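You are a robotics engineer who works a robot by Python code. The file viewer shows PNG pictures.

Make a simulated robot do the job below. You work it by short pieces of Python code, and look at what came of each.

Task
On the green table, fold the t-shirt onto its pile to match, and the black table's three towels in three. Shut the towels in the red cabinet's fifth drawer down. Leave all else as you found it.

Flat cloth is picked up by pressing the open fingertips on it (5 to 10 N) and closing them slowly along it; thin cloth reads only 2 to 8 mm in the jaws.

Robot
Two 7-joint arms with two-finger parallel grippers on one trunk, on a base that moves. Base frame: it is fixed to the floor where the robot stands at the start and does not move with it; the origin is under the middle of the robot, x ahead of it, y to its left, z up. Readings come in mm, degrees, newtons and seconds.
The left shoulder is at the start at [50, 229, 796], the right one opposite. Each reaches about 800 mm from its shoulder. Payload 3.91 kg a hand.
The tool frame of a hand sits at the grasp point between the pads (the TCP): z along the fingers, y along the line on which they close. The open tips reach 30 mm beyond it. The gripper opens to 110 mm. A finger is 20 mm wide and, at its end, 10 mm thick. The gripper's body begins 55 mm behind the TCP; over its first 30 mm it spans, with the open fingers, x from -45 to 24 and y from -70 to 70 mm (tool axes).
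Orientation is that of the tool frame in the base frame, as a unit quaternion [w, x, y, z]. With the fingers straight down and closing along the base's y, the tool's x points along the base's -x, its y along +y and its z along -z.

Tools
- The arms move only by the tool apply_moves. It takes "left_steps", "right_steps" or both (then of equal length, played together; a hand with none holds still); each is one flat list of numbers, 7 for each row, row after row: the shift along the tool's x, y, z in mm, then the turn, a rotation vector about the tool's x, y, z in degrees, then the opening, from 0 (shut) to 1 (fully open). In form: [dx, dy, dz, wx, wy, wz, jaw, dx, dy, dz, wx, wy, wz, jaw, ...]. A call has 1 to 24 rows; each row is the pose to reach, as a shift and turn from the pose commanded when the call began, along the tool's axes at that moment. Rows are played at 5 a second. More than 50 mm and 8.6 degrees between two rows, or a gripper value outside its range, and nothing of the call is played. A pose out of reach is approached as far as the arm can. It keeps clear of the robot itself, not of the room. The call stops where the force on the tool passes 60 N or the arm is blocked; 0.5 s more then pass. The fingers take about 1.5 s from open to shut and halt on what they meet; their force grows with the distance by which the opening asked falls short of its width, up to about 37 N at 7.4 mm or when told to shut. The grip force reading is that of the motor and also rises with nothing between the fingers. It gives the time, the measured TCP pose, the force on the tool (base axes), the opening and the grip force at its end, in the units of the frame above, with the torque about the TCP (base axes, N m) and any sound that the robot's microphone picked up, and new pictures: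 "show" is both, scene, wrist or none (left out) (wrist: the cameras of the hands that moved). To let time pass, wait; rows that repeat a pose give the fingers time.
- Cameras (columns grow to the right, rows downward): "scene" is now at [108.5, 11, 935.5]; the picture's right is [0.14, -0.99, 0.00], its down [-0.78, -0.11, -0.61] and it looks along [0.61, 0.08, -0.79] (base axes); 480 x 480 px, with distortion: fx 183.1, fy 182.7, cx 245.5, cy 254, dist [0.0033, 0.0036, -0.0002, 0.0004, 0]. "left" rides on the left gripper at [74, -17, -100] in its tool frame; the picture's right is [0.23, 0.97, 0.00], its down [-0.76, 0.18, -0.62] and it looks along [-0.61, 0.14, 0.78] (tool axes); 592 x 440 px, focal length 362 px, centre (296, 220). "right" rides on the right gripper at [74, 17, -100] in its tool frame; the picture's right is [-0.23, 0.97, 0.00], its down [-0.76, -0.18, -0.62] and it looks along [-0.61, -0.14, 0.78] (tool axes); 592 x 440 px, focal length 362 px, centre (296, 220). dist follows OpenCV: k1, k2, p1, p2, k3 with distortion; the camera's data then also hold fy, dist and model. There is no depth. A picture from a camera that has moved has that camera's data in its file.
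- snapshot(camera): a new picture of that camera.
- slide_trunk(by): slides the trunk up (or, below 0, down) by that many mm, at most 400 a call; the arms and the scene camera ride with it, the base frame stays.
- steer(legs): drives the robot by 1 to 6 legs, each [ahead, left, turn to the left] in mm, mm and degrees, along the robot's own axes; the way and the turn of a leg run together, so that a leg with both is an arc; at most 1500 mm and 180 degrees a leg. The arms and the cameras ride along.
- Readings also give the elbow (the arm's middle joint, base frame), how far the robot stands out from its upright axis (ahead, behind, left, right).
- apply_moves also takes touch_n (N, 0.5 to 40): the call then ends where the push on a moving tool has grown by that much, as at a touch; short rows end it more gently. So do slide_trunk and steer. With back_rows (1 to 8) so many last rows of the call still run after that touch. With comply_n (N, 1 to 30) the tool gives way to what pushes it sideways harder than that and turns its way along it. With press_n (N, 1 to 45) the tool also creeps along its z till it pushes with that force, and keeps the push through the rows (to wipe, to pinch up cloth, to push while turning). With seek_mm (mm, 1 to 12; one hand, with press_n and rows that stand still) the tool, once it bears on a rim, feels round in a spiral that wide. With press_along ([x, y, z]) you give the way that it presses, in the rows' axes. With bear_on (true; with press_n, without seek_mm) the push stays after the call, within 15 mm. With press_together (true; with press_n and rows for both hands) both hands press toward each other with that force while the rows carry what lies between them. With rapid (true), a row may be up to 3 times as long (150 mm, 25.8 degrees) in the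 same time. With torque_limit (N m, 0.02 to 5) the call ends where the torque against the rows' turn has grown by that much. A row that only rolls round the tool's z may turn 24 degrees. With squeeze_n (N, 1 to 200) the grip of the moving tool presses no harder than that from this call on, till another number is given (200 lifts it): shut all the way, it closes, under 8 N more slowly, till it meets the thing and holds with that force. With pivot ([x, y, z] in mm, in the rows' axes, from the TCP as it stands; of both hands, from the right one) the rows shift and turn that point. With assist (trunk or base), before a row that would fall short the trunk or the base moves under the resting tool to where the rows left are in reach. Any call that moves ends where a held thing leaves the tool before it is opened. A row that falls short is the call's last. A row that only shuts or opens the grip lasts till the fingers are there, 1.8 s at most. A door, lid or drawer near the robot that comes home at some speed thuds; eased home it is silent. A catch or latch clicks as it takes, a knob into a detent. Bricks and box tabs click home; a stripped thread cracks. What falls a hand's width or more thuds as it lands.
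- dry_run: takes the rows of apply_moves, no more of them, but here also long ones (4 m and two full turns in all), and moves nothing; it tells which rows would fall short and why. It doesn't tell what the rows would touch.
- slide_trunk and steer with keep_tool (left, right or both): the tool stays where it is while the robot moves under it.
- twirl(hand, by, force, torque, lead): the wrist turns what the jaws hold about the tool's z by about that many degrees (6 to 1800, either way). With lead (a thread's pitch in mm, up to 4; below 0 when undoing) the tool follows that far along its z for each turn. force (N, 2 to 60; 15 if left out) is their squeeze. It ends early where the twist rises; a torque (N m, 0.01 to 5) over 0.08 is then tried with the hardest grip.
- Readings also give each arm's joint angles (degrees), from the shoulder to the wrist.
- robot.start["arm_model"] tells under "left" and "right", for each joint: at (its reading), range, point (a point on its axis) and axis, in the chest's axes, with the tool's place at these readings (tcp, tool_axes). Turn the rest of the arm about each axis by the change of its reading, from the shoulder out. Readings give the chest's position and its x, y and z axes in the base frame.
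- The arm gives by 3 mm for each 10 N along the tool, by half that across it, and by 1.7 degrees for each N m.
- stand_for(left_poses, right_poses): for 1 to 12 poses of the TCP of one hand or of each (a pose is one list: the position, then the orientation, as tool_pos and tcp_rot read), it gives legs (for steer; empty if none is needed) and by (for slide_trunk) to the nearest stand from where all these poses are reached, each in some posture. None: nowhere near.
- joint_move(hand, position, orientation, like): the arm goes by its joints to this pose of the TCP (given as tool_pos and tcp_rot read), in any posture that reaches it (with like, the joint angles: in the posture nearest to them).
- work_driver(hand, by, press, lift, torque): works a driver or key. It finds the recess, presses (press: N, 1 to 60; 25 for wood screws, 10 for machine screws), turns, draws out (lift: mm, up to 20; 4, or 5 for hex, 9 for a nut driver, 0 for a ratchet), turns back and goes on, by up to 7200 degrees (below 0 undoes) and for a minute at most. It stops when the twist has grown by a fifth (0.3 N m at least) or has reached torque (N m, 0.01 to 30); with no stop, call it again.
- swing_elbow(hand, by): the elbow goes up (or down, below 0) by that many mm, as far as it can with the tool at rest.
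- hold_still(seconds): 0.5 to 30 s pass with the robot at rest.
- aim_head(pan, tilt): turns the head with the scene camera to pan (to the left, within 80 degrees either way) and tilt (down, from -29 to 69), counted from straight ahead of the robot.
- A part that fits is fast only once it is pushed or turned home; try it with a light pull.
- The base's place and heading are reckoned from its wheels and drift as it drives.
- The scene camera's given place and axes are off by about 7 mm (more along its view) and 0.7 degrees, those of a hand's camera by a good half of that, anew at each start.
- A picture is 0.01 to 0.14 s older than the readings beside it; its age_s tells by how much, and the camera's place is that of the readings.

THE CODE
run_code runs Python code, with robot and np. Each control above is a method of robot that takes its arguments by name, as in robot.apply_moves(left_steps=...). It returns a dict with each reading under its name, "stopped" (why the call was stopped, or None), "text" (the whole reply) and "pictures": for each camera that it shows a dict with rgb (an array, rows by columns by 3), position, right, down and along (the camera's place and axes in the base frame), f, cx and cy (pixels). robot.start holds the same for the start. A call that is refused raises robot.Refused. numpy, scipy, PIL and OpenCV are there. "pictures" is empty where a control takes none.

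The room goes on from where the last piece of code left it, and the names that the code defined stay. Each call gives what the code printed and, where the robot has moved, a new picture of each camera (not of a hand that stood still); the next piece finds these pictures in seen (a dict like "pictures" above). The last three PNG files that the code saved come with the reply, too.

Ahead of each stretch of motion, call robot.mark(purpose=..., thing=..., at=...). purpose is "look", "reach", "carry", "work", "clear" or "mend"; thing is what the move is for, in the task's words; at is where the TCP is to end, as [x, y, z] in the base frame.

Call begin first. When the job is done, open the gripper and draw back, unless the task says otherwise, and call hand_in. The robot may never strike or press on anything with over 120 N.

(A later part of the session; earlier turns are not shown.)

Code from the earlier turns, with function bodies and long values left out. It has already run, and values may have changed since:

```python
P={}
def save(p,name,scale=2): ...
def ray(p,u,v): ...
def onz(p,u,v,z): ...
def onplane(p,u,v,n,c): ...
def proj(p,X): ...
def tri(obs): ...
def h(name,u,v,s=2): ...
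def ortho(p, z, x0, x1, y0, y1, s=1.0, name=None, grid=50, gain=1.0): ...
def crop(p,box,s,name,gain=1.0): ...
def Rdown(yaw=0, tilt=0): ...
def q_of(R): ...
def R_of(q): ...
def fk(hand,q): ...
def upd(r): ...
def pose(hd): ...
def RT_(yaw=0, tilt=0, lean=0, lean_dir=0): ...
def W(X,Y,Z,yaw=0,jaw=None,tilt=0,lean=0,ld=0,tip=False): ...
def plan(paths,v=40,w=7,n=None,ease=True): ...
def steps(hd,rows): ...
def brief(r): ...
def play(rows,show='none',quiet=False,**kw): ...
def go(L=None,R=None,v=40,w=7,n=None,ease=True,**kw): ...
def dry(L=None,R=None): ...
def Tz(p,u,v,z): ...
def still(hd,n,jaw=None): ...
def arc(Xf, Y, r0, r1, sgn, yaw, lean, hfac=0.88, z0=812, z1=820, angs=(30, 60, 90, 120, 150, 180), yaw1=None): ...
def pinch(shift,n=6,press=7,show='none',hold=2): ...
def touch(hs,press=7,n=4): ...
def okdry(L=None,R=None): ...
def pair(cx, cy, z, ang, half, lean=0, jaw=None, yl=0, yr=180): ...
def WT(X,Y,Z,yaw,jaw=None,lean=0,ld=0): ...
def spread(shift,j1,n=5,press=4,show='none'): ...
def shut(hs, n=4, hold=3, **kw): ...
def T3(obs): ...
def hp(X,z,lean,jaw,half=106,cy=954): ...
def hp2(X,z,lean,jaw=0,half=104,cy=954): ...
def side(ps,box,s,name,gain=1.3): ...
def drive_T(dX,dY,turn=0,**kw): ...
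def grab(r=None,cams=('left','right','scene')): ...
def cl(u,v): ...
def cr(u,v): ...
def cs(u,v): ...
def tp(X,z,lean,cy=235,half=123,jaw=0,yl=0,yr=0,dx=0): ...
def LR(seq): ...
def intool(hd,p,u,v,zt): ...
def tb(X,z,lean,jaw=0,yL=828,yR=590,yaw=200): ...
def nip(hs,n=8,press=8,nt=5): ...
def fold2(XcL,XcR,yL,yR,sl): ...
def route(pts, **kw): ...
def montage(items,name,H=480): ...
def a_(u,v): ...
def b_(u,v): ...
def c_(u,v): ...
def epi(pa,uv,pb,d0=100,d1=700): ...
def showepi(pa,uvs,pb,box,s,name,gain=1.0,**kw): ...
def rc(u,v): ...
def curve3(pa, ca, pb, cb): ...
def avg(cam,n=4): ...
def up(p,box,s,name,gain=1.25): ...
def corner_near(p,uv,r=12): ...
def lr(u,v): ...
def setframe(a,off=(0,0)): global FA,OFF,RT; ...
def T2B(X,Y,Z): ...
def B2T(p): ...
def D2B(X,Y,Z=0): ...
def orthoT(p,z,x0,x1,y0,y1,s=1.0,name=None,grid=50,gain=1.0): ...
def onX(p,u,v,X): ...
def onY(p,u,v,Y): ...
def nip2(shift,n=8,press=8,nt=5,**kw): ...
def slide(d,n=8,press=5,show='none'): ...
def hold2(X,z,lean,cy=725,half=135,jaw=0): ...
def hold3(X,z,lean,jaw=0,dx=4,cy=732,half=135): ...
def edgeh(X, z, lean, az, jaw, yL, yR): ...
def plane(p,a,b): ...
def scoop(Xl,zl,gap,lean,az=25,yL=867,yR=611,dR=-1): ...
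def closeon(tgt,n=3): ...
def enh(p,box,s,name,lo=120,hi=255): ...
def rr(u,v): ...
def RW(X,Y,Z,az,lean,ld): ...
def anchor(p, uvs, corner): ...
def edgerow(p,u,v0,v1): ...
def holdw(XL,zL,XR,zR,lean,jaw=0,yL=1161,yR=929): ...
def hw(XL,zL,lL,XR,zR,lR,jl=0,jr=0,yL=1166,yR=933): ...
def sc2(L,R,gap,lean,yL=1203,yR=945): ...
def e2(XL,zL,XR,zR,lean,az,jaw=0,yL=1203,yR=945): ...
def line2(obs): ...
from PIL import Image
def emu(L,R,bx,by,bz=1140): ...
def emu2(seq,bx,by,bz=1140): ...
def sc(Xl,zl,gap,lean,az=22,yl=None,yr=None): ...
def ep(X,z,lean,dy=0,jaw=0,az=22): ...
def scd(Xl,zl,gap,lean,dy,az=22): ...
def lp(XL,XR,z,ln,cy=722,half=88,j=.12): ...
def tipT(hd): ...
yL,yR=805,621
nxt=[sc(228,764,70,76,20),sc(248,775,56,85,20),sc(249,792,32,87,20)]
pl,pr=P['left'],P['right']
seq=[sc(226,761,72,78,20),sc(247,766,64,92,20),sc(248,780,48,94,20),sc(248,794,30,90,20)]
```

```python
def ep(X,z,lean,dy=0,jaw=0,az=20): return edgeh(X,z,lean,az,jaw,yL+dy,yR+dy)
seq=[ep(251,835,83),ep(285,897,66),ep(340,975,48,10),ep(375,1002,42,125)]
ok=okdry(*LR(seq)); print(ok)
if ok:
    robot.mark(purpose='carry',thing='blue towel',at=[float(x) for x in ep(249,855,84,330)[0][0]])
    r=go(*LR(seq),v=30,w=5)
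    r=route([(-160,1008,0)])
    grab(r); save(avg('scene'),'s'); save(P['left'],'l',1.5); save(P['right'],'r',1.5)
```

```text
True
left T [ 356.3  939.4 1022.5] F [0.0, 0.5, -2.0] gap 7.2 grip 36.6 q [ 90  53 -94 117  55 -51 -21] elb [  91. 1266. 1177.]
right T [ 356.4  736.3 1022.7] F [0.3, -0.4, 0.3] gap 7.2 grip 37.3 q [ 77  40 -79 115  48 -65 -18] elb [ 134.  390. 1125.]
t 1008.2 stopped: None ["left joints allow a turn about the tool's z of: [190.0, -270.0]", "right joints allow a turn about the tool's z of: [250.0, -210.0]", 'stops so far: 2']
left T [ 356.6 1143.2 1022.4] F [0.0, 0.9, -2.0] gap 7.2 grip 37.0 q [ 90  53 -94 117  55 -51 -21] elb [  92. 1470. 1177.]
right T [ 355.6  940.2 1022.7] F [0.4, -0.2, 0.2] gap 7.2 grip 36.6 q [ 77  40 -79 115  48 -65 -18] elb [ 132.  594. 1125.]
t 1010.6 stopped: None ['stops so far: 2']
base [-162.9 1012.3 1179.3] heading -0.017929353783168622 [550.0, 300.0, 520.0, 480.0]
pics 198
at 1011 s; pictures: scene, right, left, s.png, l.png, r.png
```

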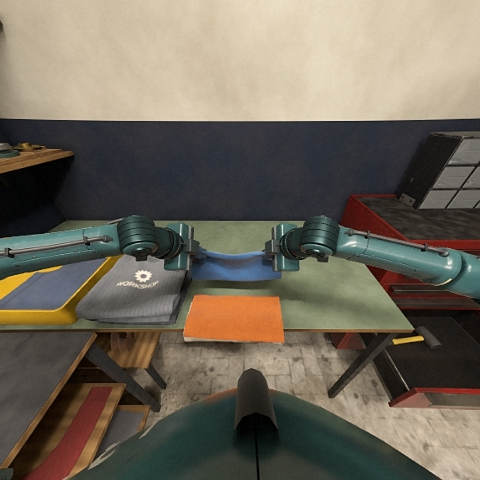

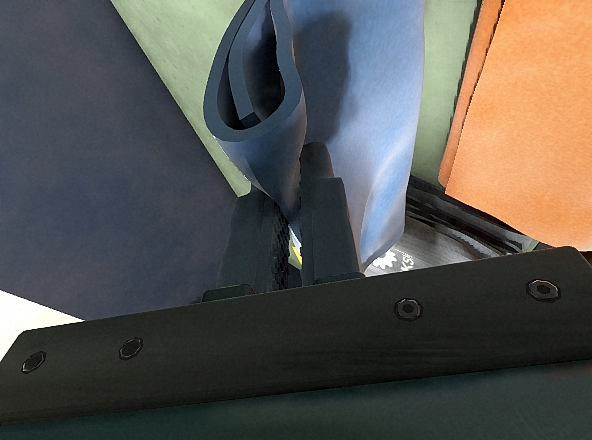

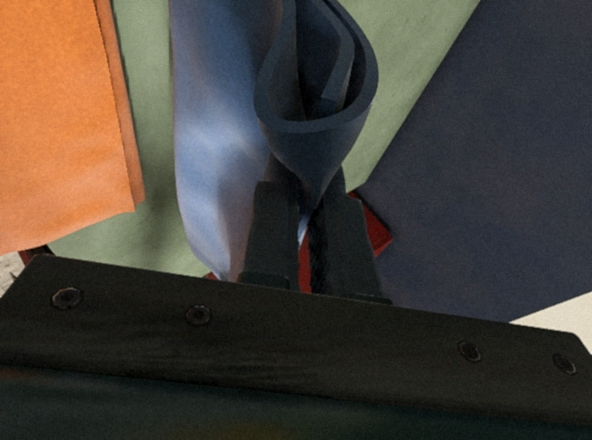

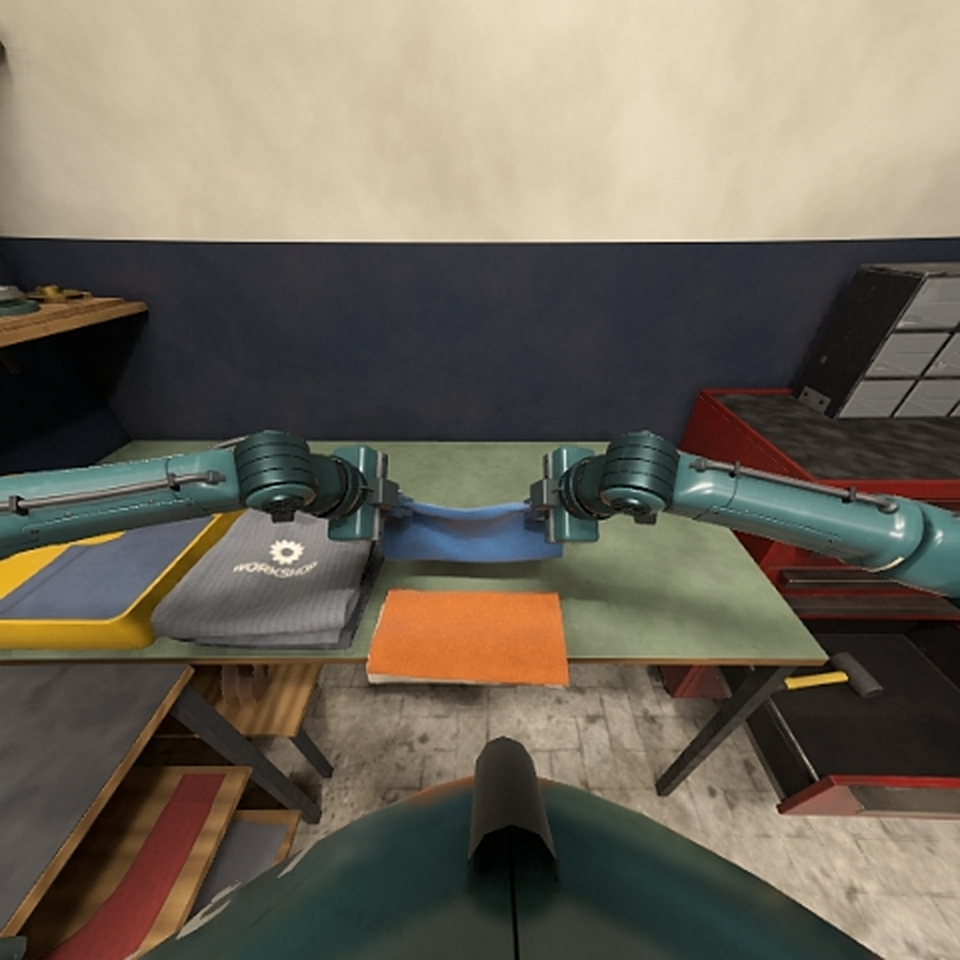

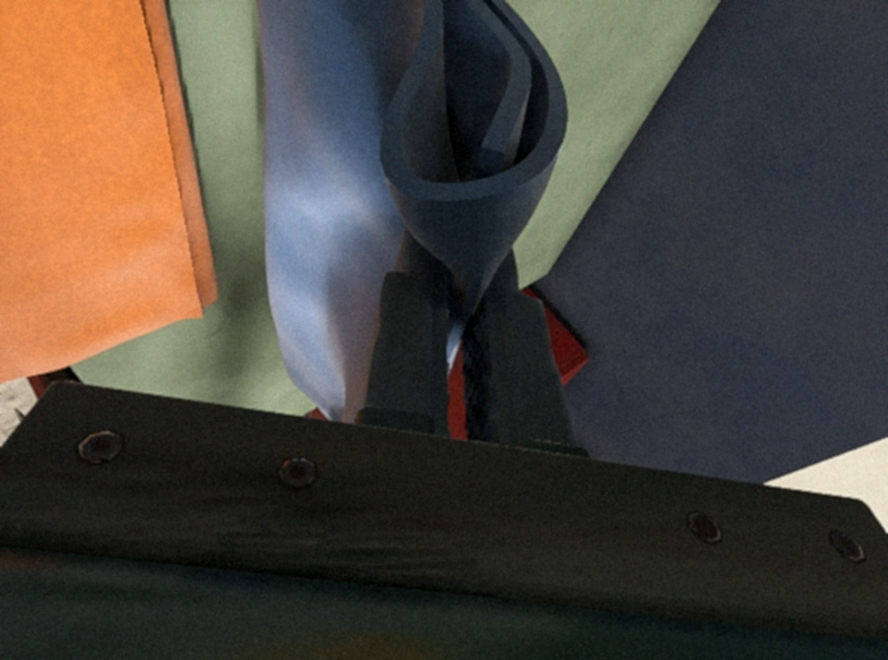

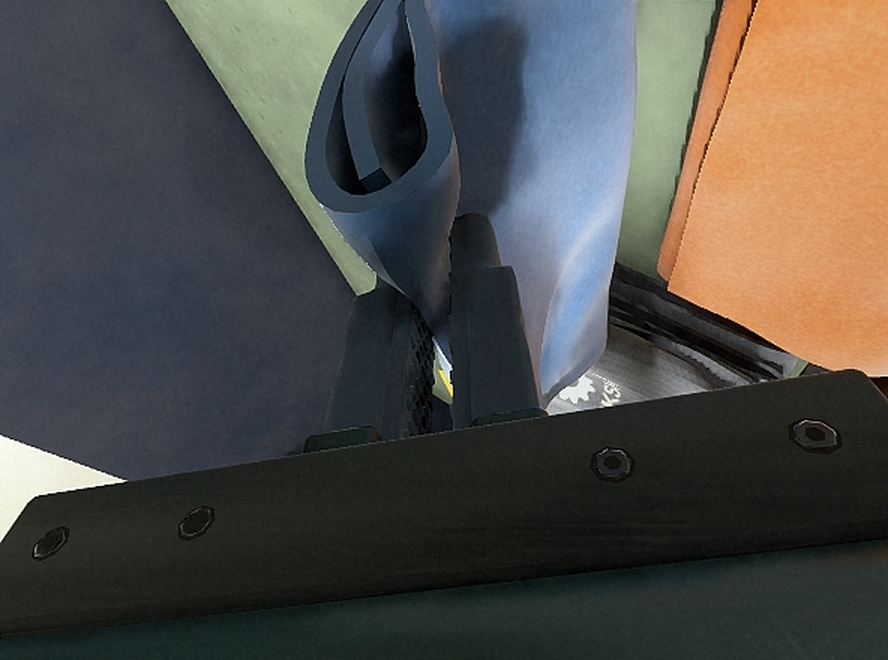

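```python
pl,pr,ps=P['left'],P['right'],P['scene']
print('bottom',line2([(pl,175,130),(ps,470/2,562/2+3)]),line2([(pr,422,60),(ps,470/2,562/2+3)]))
print('ends',onX(ps,384/2,557/2+3,395),onX(ps,563/2,556/2+3,395))
print('orange far',Tz(pl,115,20,830),Tz(pl,144,200,830),Tz(pr,478,20,830),Tz(pr,440,183,830))
print('orange far ends',Tz(ps,389/2,590/2,845),Tz(ps,558/2,593/2,845),'near',Tz(ps,369/2,675/2,830),Tz(ps,568/2,685/2,830))
uv=[(u,edgerow(ps,u,322,338)) for u in (60,120,160,310,350,390)]; print([Tz(ps,u,v,810).round() for u,v in uv],Tz(ps,414,331,810))
print(tipT('left'),tipT('right'))
```

```text
bottom [374. 889.] [376. 887.]
ends [ 395. 1190.  878.] [395. 884. 881.]
orange far [ 367.6 1091.3  830. ] [356.8 889.8 830. ] [366.9 989.8 830. ] [ 370.1 1168.4  830. ]
orange far ends [ 364.  1180.6  845. ] [357.9 894.1 845. ] near [ 223.5 1180.7  830. ] [209.5 899.8 830. ]
[array([ 264., 1576.,  810.]), array([ 263., 1393.,  810.]), array([ 262., 1270.,  810.]), array([263., 808., 810.]), array([263., 686., 810.]), array([264., 563., 810.])] [256.3 496.1 810. ]
[ 375.4 1132.8 1001.4] [ 374.5  950.5 1001.8]
at 1011 s; pictures: none, as the robot has not moved
```

```python
dy=329
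lay=[ep(362,982,40,dy),ep(348,961,40,dy),ep(316,937,48,dy),ep(284,909,60,dy),ep(259,877,74,dy),ep(247,851,84,dy)]
ok=okdry(*LR(lay)); print(ok)
if ok:
    r=go(*LR(lay),v=18,w=4); grab(); crop(avg('scene'),(150,270,320,370),7,'s'); save(P['left'],'l',1.5); save(P['right'],'r',1.5)
```

```text
True
left T [ 219.3 1144.1  853.4] F [0.2, 2.6, -3.7] gap 6.8 grip 36.8 q [  38   53 -104  119  -66  -66   28] elb [  10. 1470. 1017.]
right T [218.4 939.4 853.7] F [0.0, -0.2, -0.1] gap 7.2 grip 36.9 q [ 35  41 -99 116 -61 -68  17] elb [ 27. 591. 973.]
t 1014.6 stopped: None ["left joints allow a turn about the tool's z of: [210.0, -150.0]", "right joints allow a turn about the tool's z of: [180.0, -210.0]", 'stops so far: 2']
pics 199
at 1015 s; pictures: scene, right, left, s.png, l.png, r.png
```

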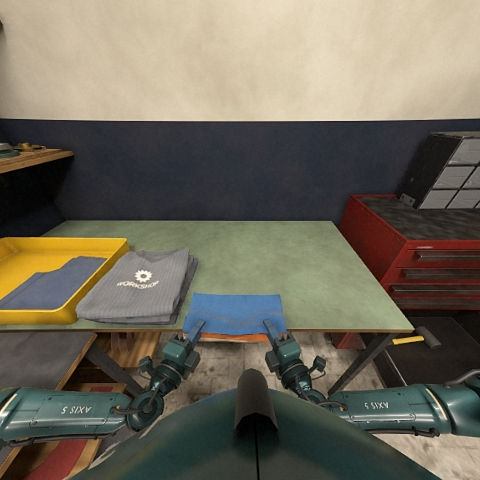

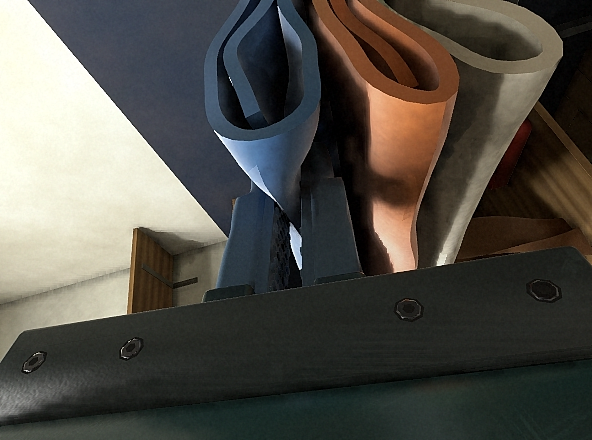

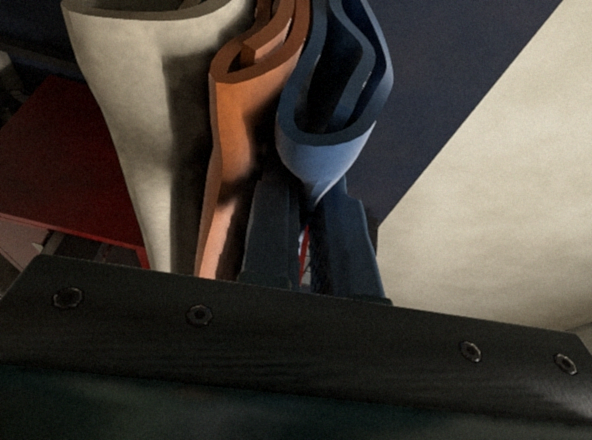

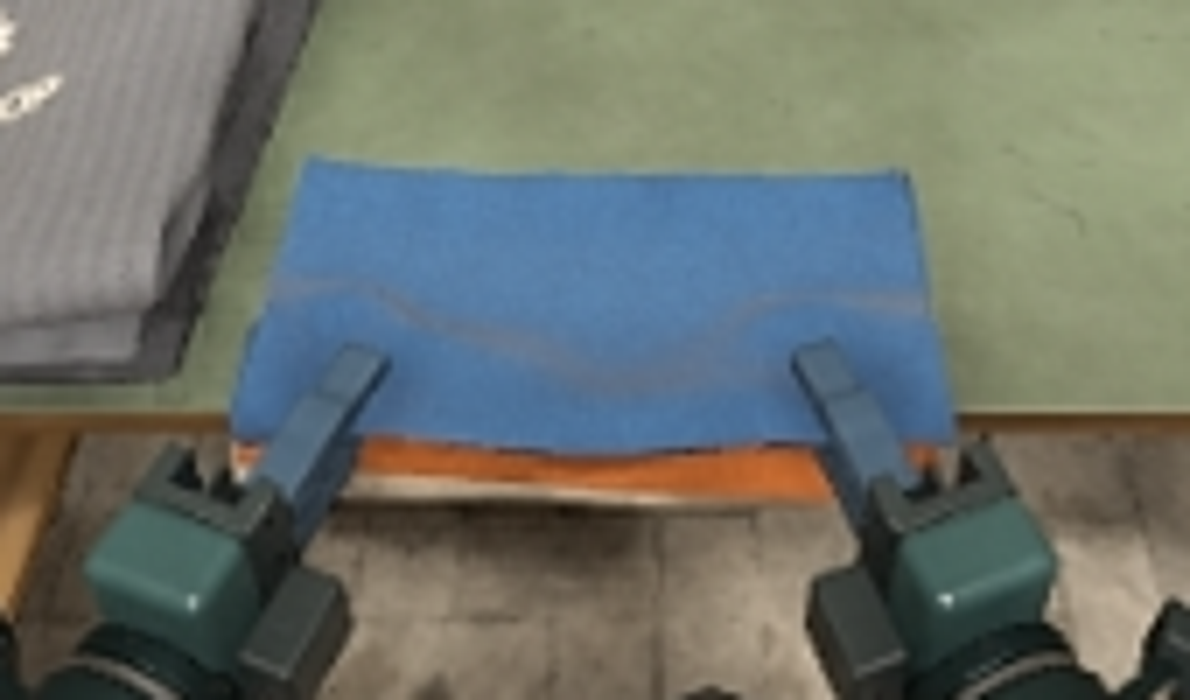

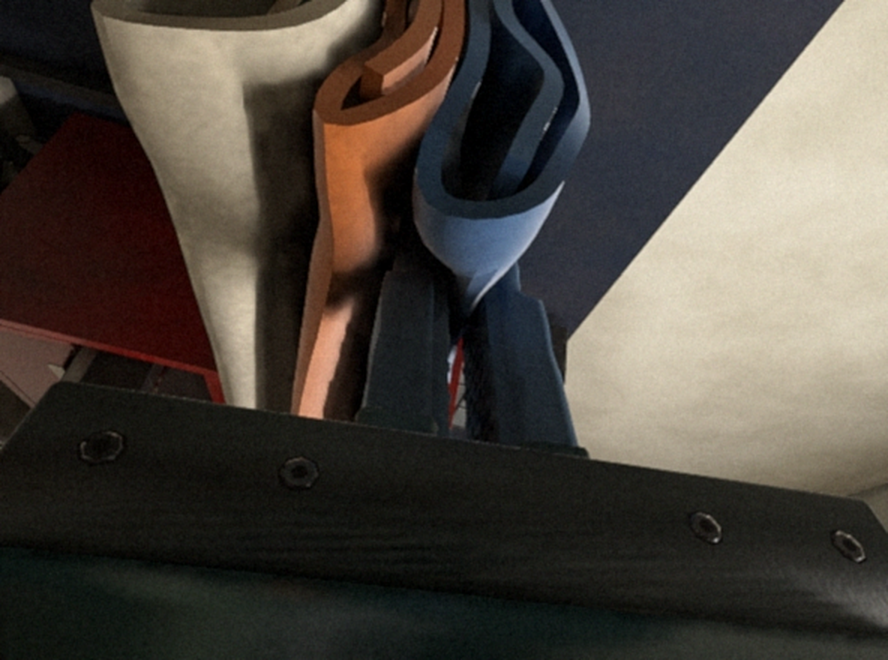

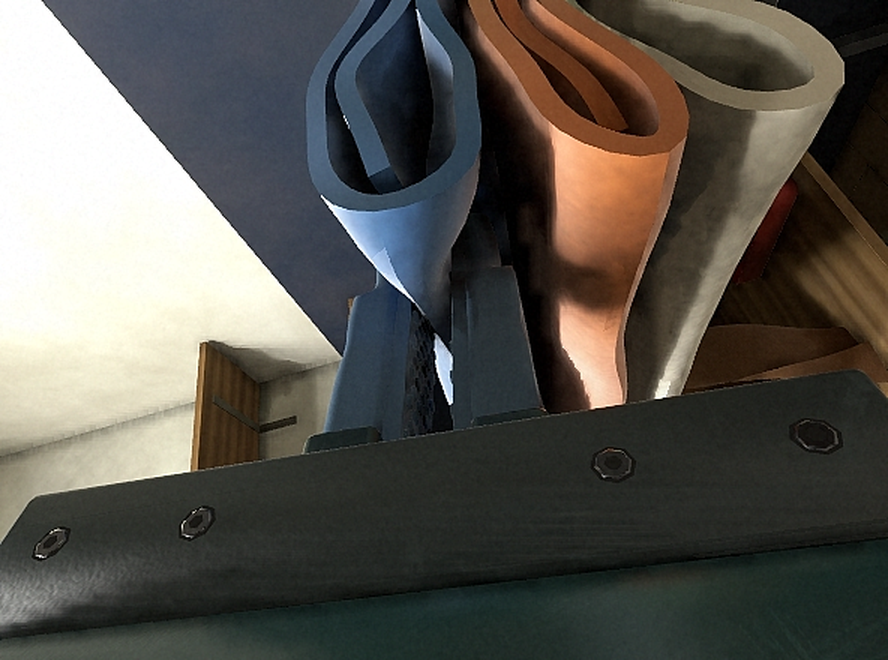

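```python
pl,pr=P['left'],P['right']
print('white L',[onY(pl,u,v,1186) for u,v in[(62,5),(130,20),(230,8)]],'mid',onY(pl,118,150,1133),onY(pl,140,240,1040))
print('white R',[onY(pr,u,v,892) for u,v in[(562,50),(510,73),(420,25)]],'mid',onY(pr,505,160,950))
print('orange L',onY(pl,210,72,1183),onY(pl,240,80,1183),'R',onY(pr,458,80,895),onY(pr,425,103,895))
print('blue L',onY(pl,310,143,1186),onY(pl,392,80,1186),'R',onY(pr,250,140,888),onY(pr,204,90,888))
def s3(Xl,zl,gap,lean,az): return scoop(Xl,zl,gap,lean,az=az,yL=1128,yR=952,dR=0)
for azf in(10,14):
    seq=[scd(246,845,30,83,dy,20),scd(220,840,42,74,dy,18),s3(196,832,56,68,16),s3(194,795,95,70,14),s3(203,764,110,76,azf)]
    nxt=[s3(228,763,110,84,azf),s3(248,766,104,90,azf),s3(249,782,80,92,azf),s3(249,796,60,90,azf),s3(249,799,25,90,azf)]
    print(azf,okdry(*LR(seq+nxt)))
```

```text
white L [array([ 230., 1186.,  782.]), array([ 232., 1186.,  797.]), array([ 251., 1186.,  818.])] mid [ 230. 1133.  785.] [ 238. 1040.  776.]
white R [array([206., 892., 788.]), array([204., 892., 799.]), array([228., 892., 809.])] mid [222. 950. 776.]
orange L [ 226. 1183.  820.] [ 226. 1183.  828.] R [210. 895. 807.] [206. 895. 816.]
blue L [ 209. 1186.  849.] [ 242. 1186.  868.] R [203. 888. 854.] [224. 888. 863.]
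10 True
14 True
at 1015 s; pictures: scene
```

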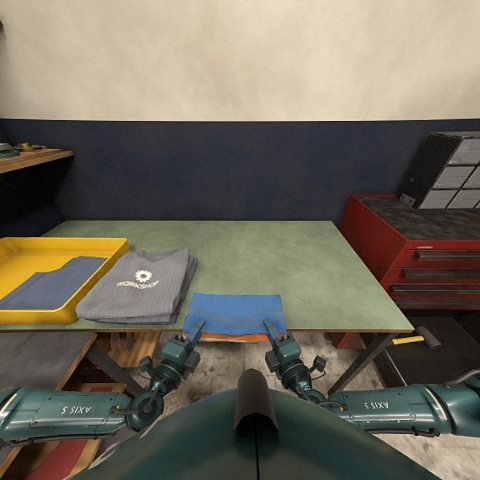

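```python
azf=10
seq=[scd(246,845,30,83,dy,20),scd(220,841,42,74,dy,18),s3(193,834,56,68,16),s3(190,795,95,69,14),s3(198,762,110,75,azf)]
if okdry(*LR(seq)):
    robot.mark(purpose='reach',thing='the stack of three towels',at=[float(x) for x in s3(249,799,25,90,azf)[0][0]])
    r=go(*LR(seq),v=18,w=5); grab(); crop(avg('scene'),(150,270,320,370),7,'s'); save(P['left'],'l',1.5); save(P['right'],'r',1.5)
```

```text
left T [ 183.2 1133.3  823.7] F [0.5, 2.7, -2.9] gap 107.9 grip 0.1 q [  32   46 -104  121  -55  -78   19] elb [   7. 1446.  984.]
right T [183.8 947.  822.8] F [0.0, -0.4, 0.4] gap 109.8 grip 0.1 q [  29   34 -100  116  -52  -82   11] elb [ 16. 623. 944.]
t 1017.9 stopped: None ["left joints allow a turn about the tool's z of: [210.0, -180.0]", "right joints allow a turn about the tool's z of: [170.0, -220.0]", 'stops so far: 2']
pics 200
at 1018 s; pictures: scene, right, left, s.png, l.png, r.png
```

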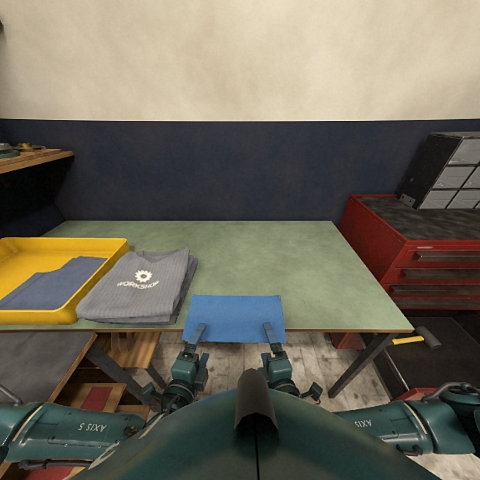

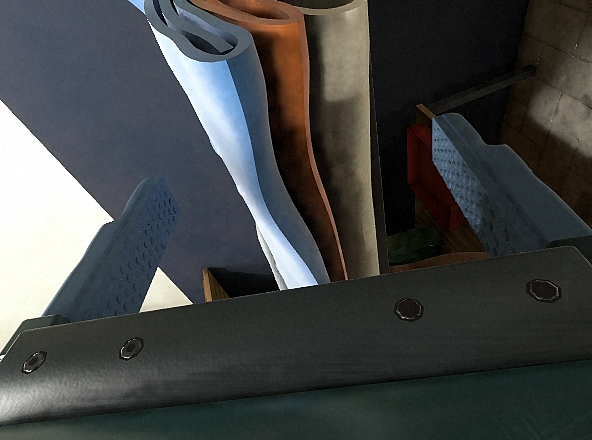

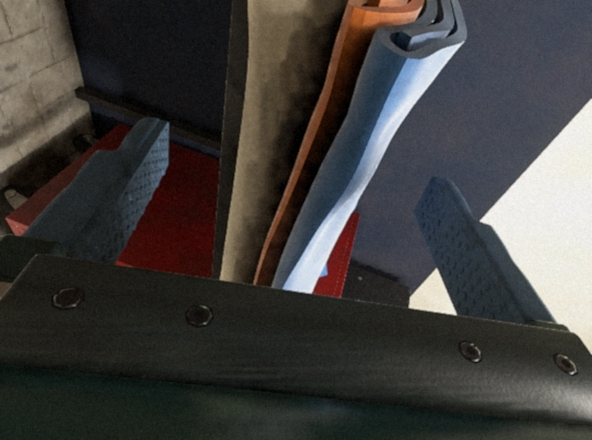

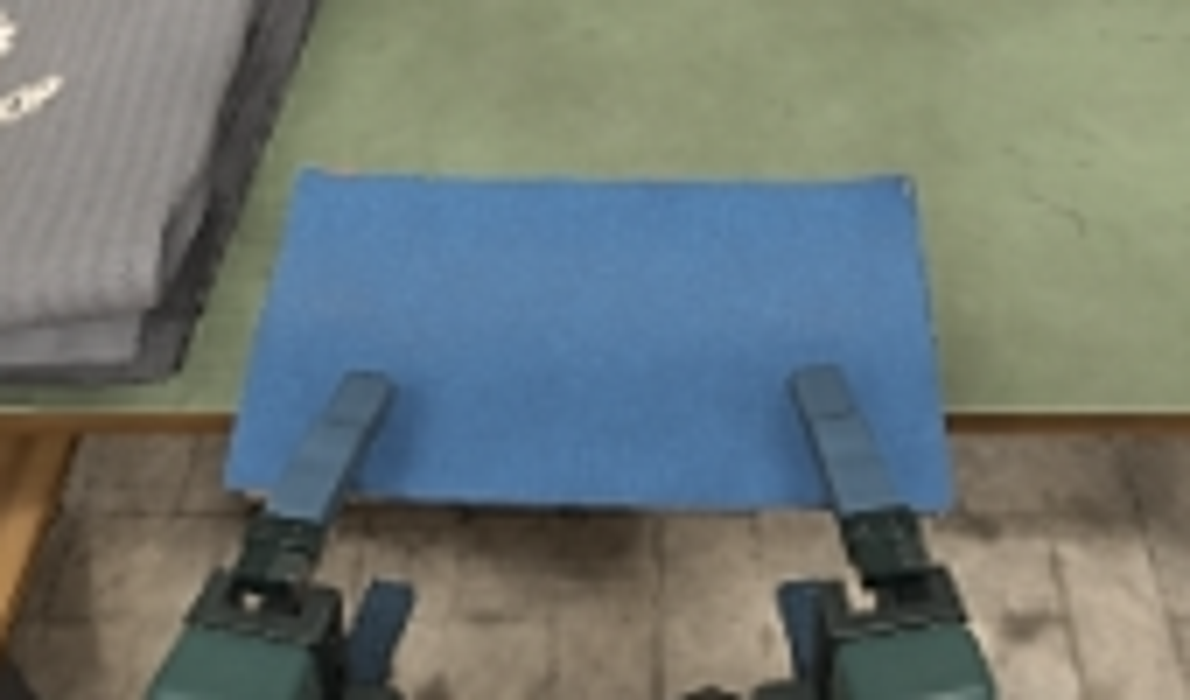

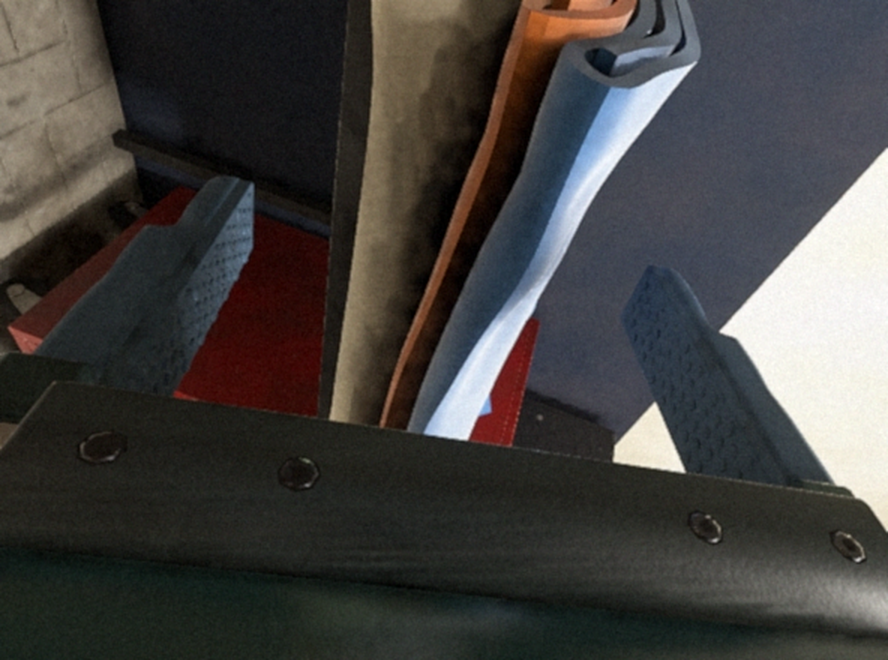

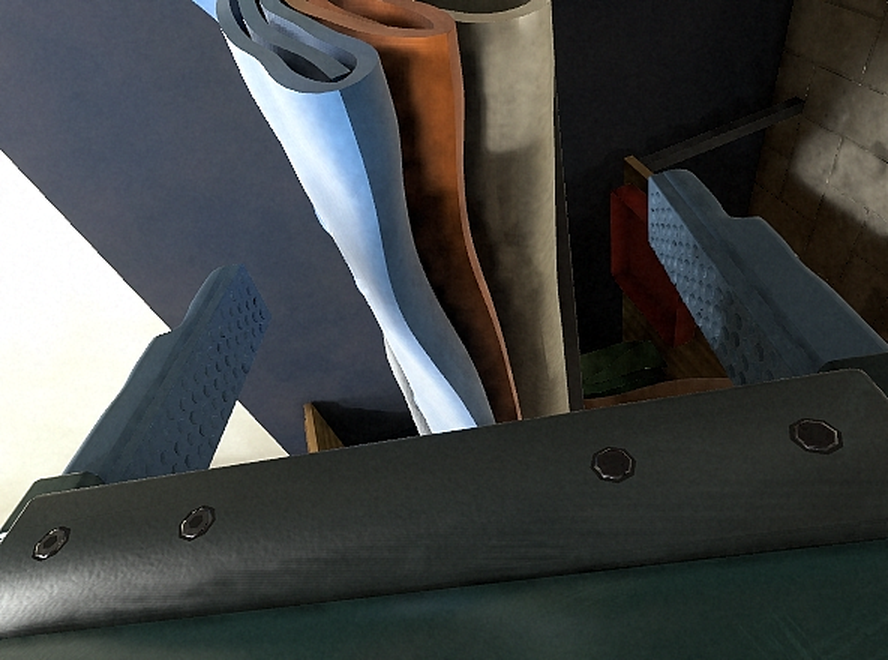

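```python
pl,pr=P['left'],P['right']
print('lowest',onY(pl,245,110,1128),onY(pr,369,110,952))
seq=[s3(226,761,110,85,azf),s3(249,765,106,92,azf),s3(250,781,84,94,azf),s3(250,795,66,91,azf)]
if okdry(*LR(seq)):
    r=go(*LR(seq),v=20,quiet=True)
    if not r['stopped']:
        grab(cams=('left','right')); b0=(P['left'],P['right'])
        Image.fromarray(np.hstack([b0[0]['rgb'],b0[1]['rgb']])).resize((1776,660),Image.LANCZOS).save('a.png')
    brief(r)
```

```text
lowest [ 234. 1128.  783.] [230. 952. 773.]
pics 201
left T [ 219.1 1133.7  826.8] F [0.3, 3.2, -4.3] gap 65.7 grip 0.0 q [  33   42 -104  108  -70  -81   26] elb [  18. 1427.  971.]
right T [219.7 946.8 827.3] F [-0.1, -0.3, -0.1] gap 65.7 grip 0.1 q [  30   31 -100  104  -68  -81   19] elb [ 26. 636. 938.]
t 1019.7 stopped: None ["left joints allow a turn about the tool's z of: [210.0, -150.0]", "right joints allow a turn about the tool's z of: [150.0, -210.0]", 'stops so far: 2']
at 1020 s; pictures: scene, right, left, a.png
```

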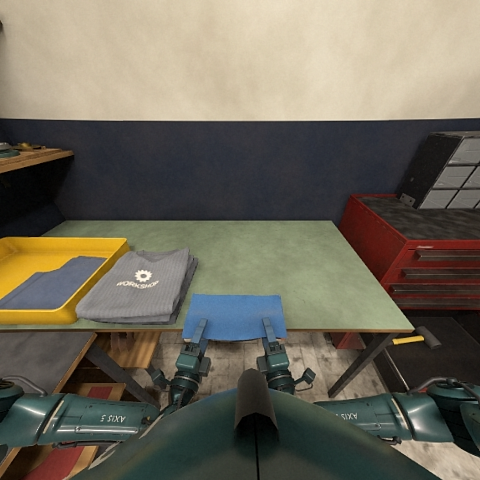

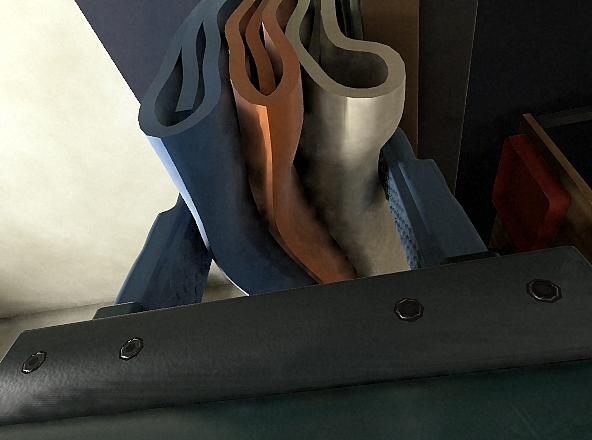

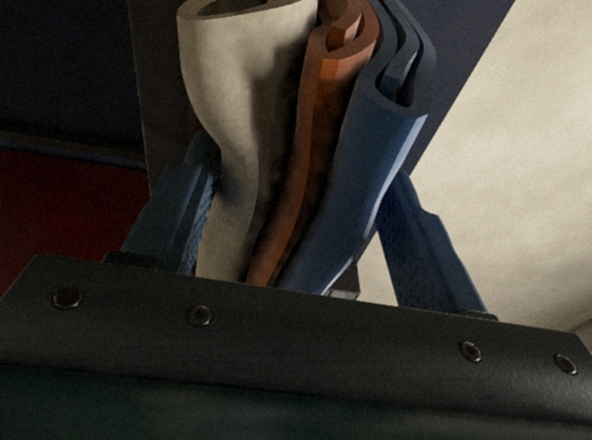

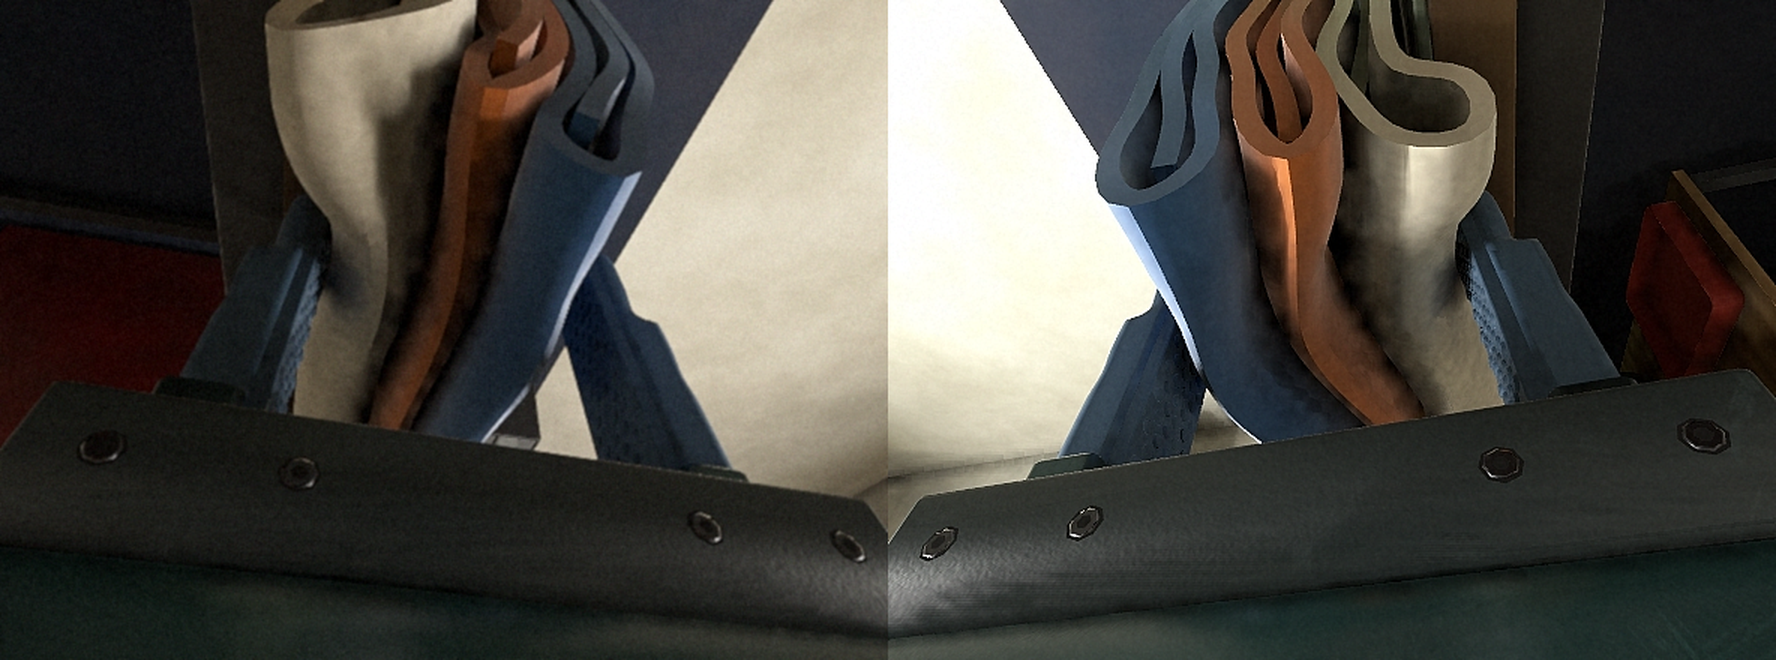

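```python
seq=[s3(248,802,58,91,azf),s3(249,803,42,90,azf)]
r=go(*LR(seq),v=8,ease=False,quiet=True)
r=closeon(s3(250,802,24,90,azf))
grab(); b0=(P['left'],P['right'])
Image.fromarray(np.hstack([b0[0]['rgb'],b0[1]['rgb']])).resize((1776,660),Image.LANCZOS).save('a.png'); crop(avg('scene'),(150,270,320,370),7,'s')
```

```text
left T [ 219.9 1132.4  814.7] F [-0.2, 2.3, -1.4] gap 20.5 grip 37.1 q [  33   41 -104  106  -69  -80   28] elb [  18. 1423.  968.]
right T [220.7 946.8 814.4] F [-0.7, 1.1, 1.1] gap 21.3 grip 36.4 q [  30   30 -101  102  -67  -81   21] elb [ 26. 639. 938.]
t 1022.0 stopped: None ["left joints allow a turn about the tool's z of: [210.0, -150.0]", "right joints allow a turn about the tool's z of: [150.0, -220.0]", 'stops so far: 2']
pics 202
at 1024 s; pictures: scene, right, left, a.png, s.png
```

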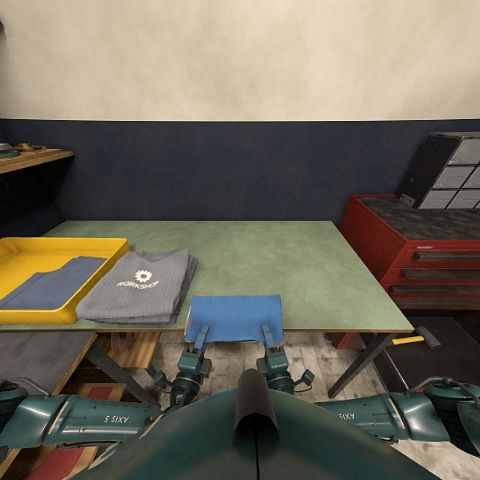

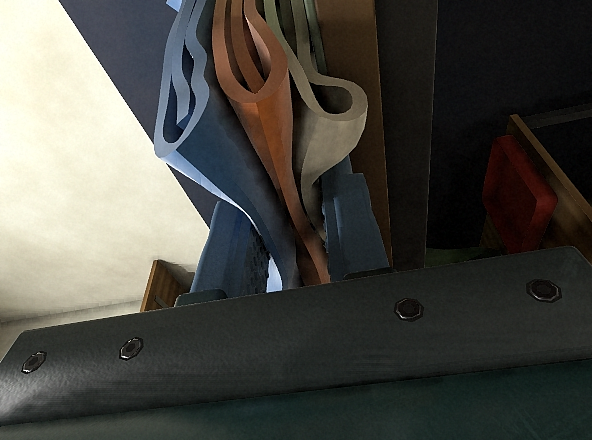

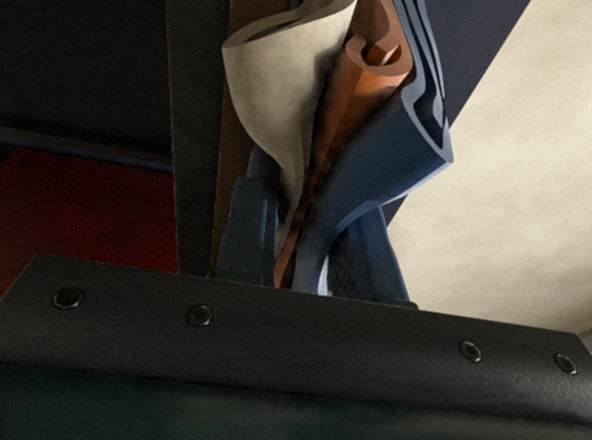

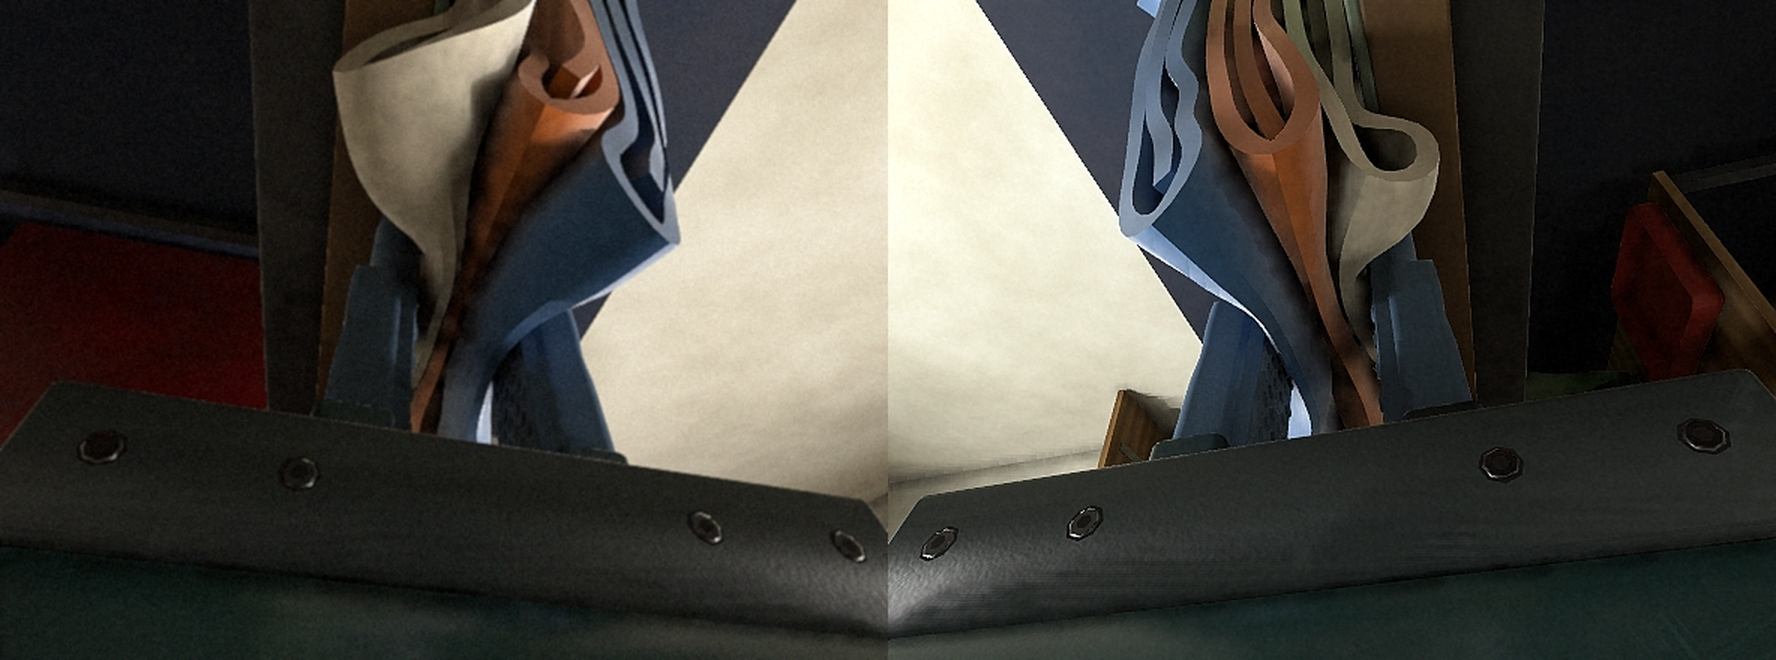

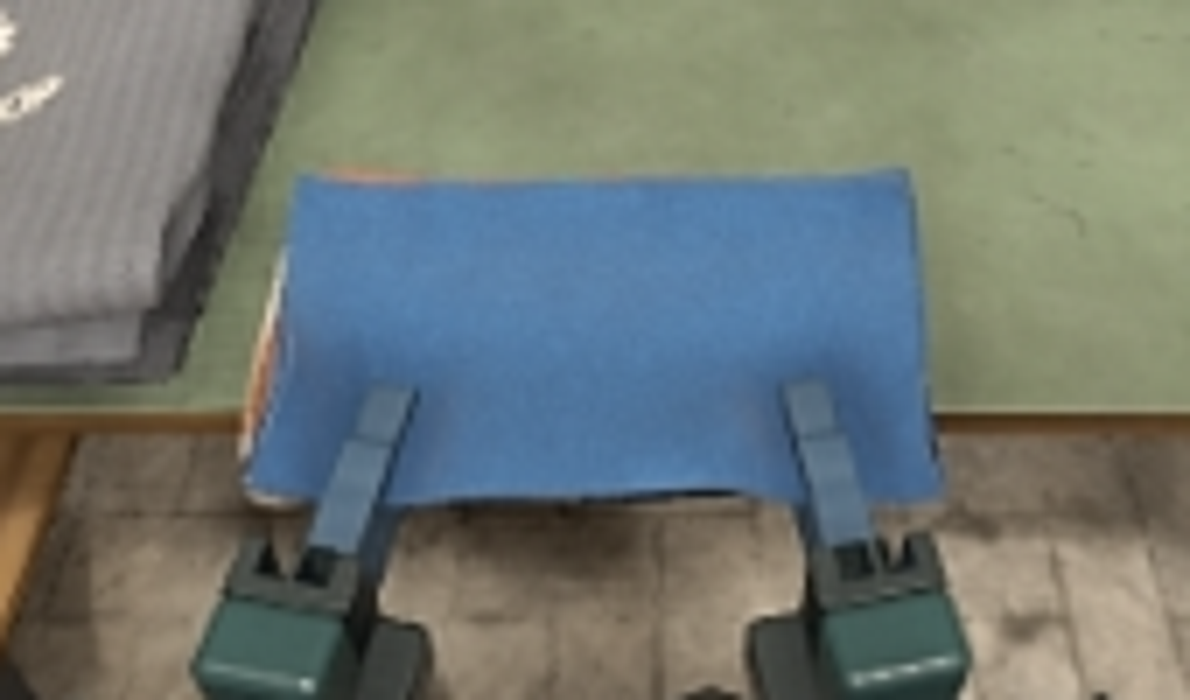

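```python
def e3(X,z,lean,cy=1040,jaw=0,half=88): return edgeh(X,z,lean,azf,jaw,cy+half,cy-half)
seq=[e3(253,845,82),e3(275,893,66),e3(315,940,48),e3(345,975,34)]
ok=okdry(*LR(seq)); print(ok)
if ok:
    robot.mark(purpose='carry',thing='the stack of three towels',at=[float(x) for x in T2B(290,215,420)])
    r=go(*LR(seq),v=20,w=4); grab(); b0=(P['left'],P['right'])
    Image.fromarray(np.hstack([b0[0]['rgb'],b0[1]['rgb']])).resize((1776,660),Image.LANCZOS).save('a.png'); crop(avg('scene'),(150,230,320,340),7,'s')
```

```text
True
left T [ 329.9 1132.7  998.9] F [-0.6, -0.4, -1.9] gap 20.1 grip 37.5 q [ 75  45 -78 119  52 -76 -19] elb [ 113. 1443. 1122.]
right T [329.4 945.  999.2] F [0.3, 1.1, -0.6] gap 20.9 grip 37.5 q [ 62  30 -64 115  42 -89 -21] elb [ 138.  639. 1058.]
t 1030.1 stopped: None ["left joints allow a turn about the tool's z of: [180.0, -260.0]", "right joints allow a turn about the tool's z of: [220.0, -200.0]", 'stops so far: 2']
pics 203
at 1032 s; pictures: scene, right, left, a.png, s.png
```

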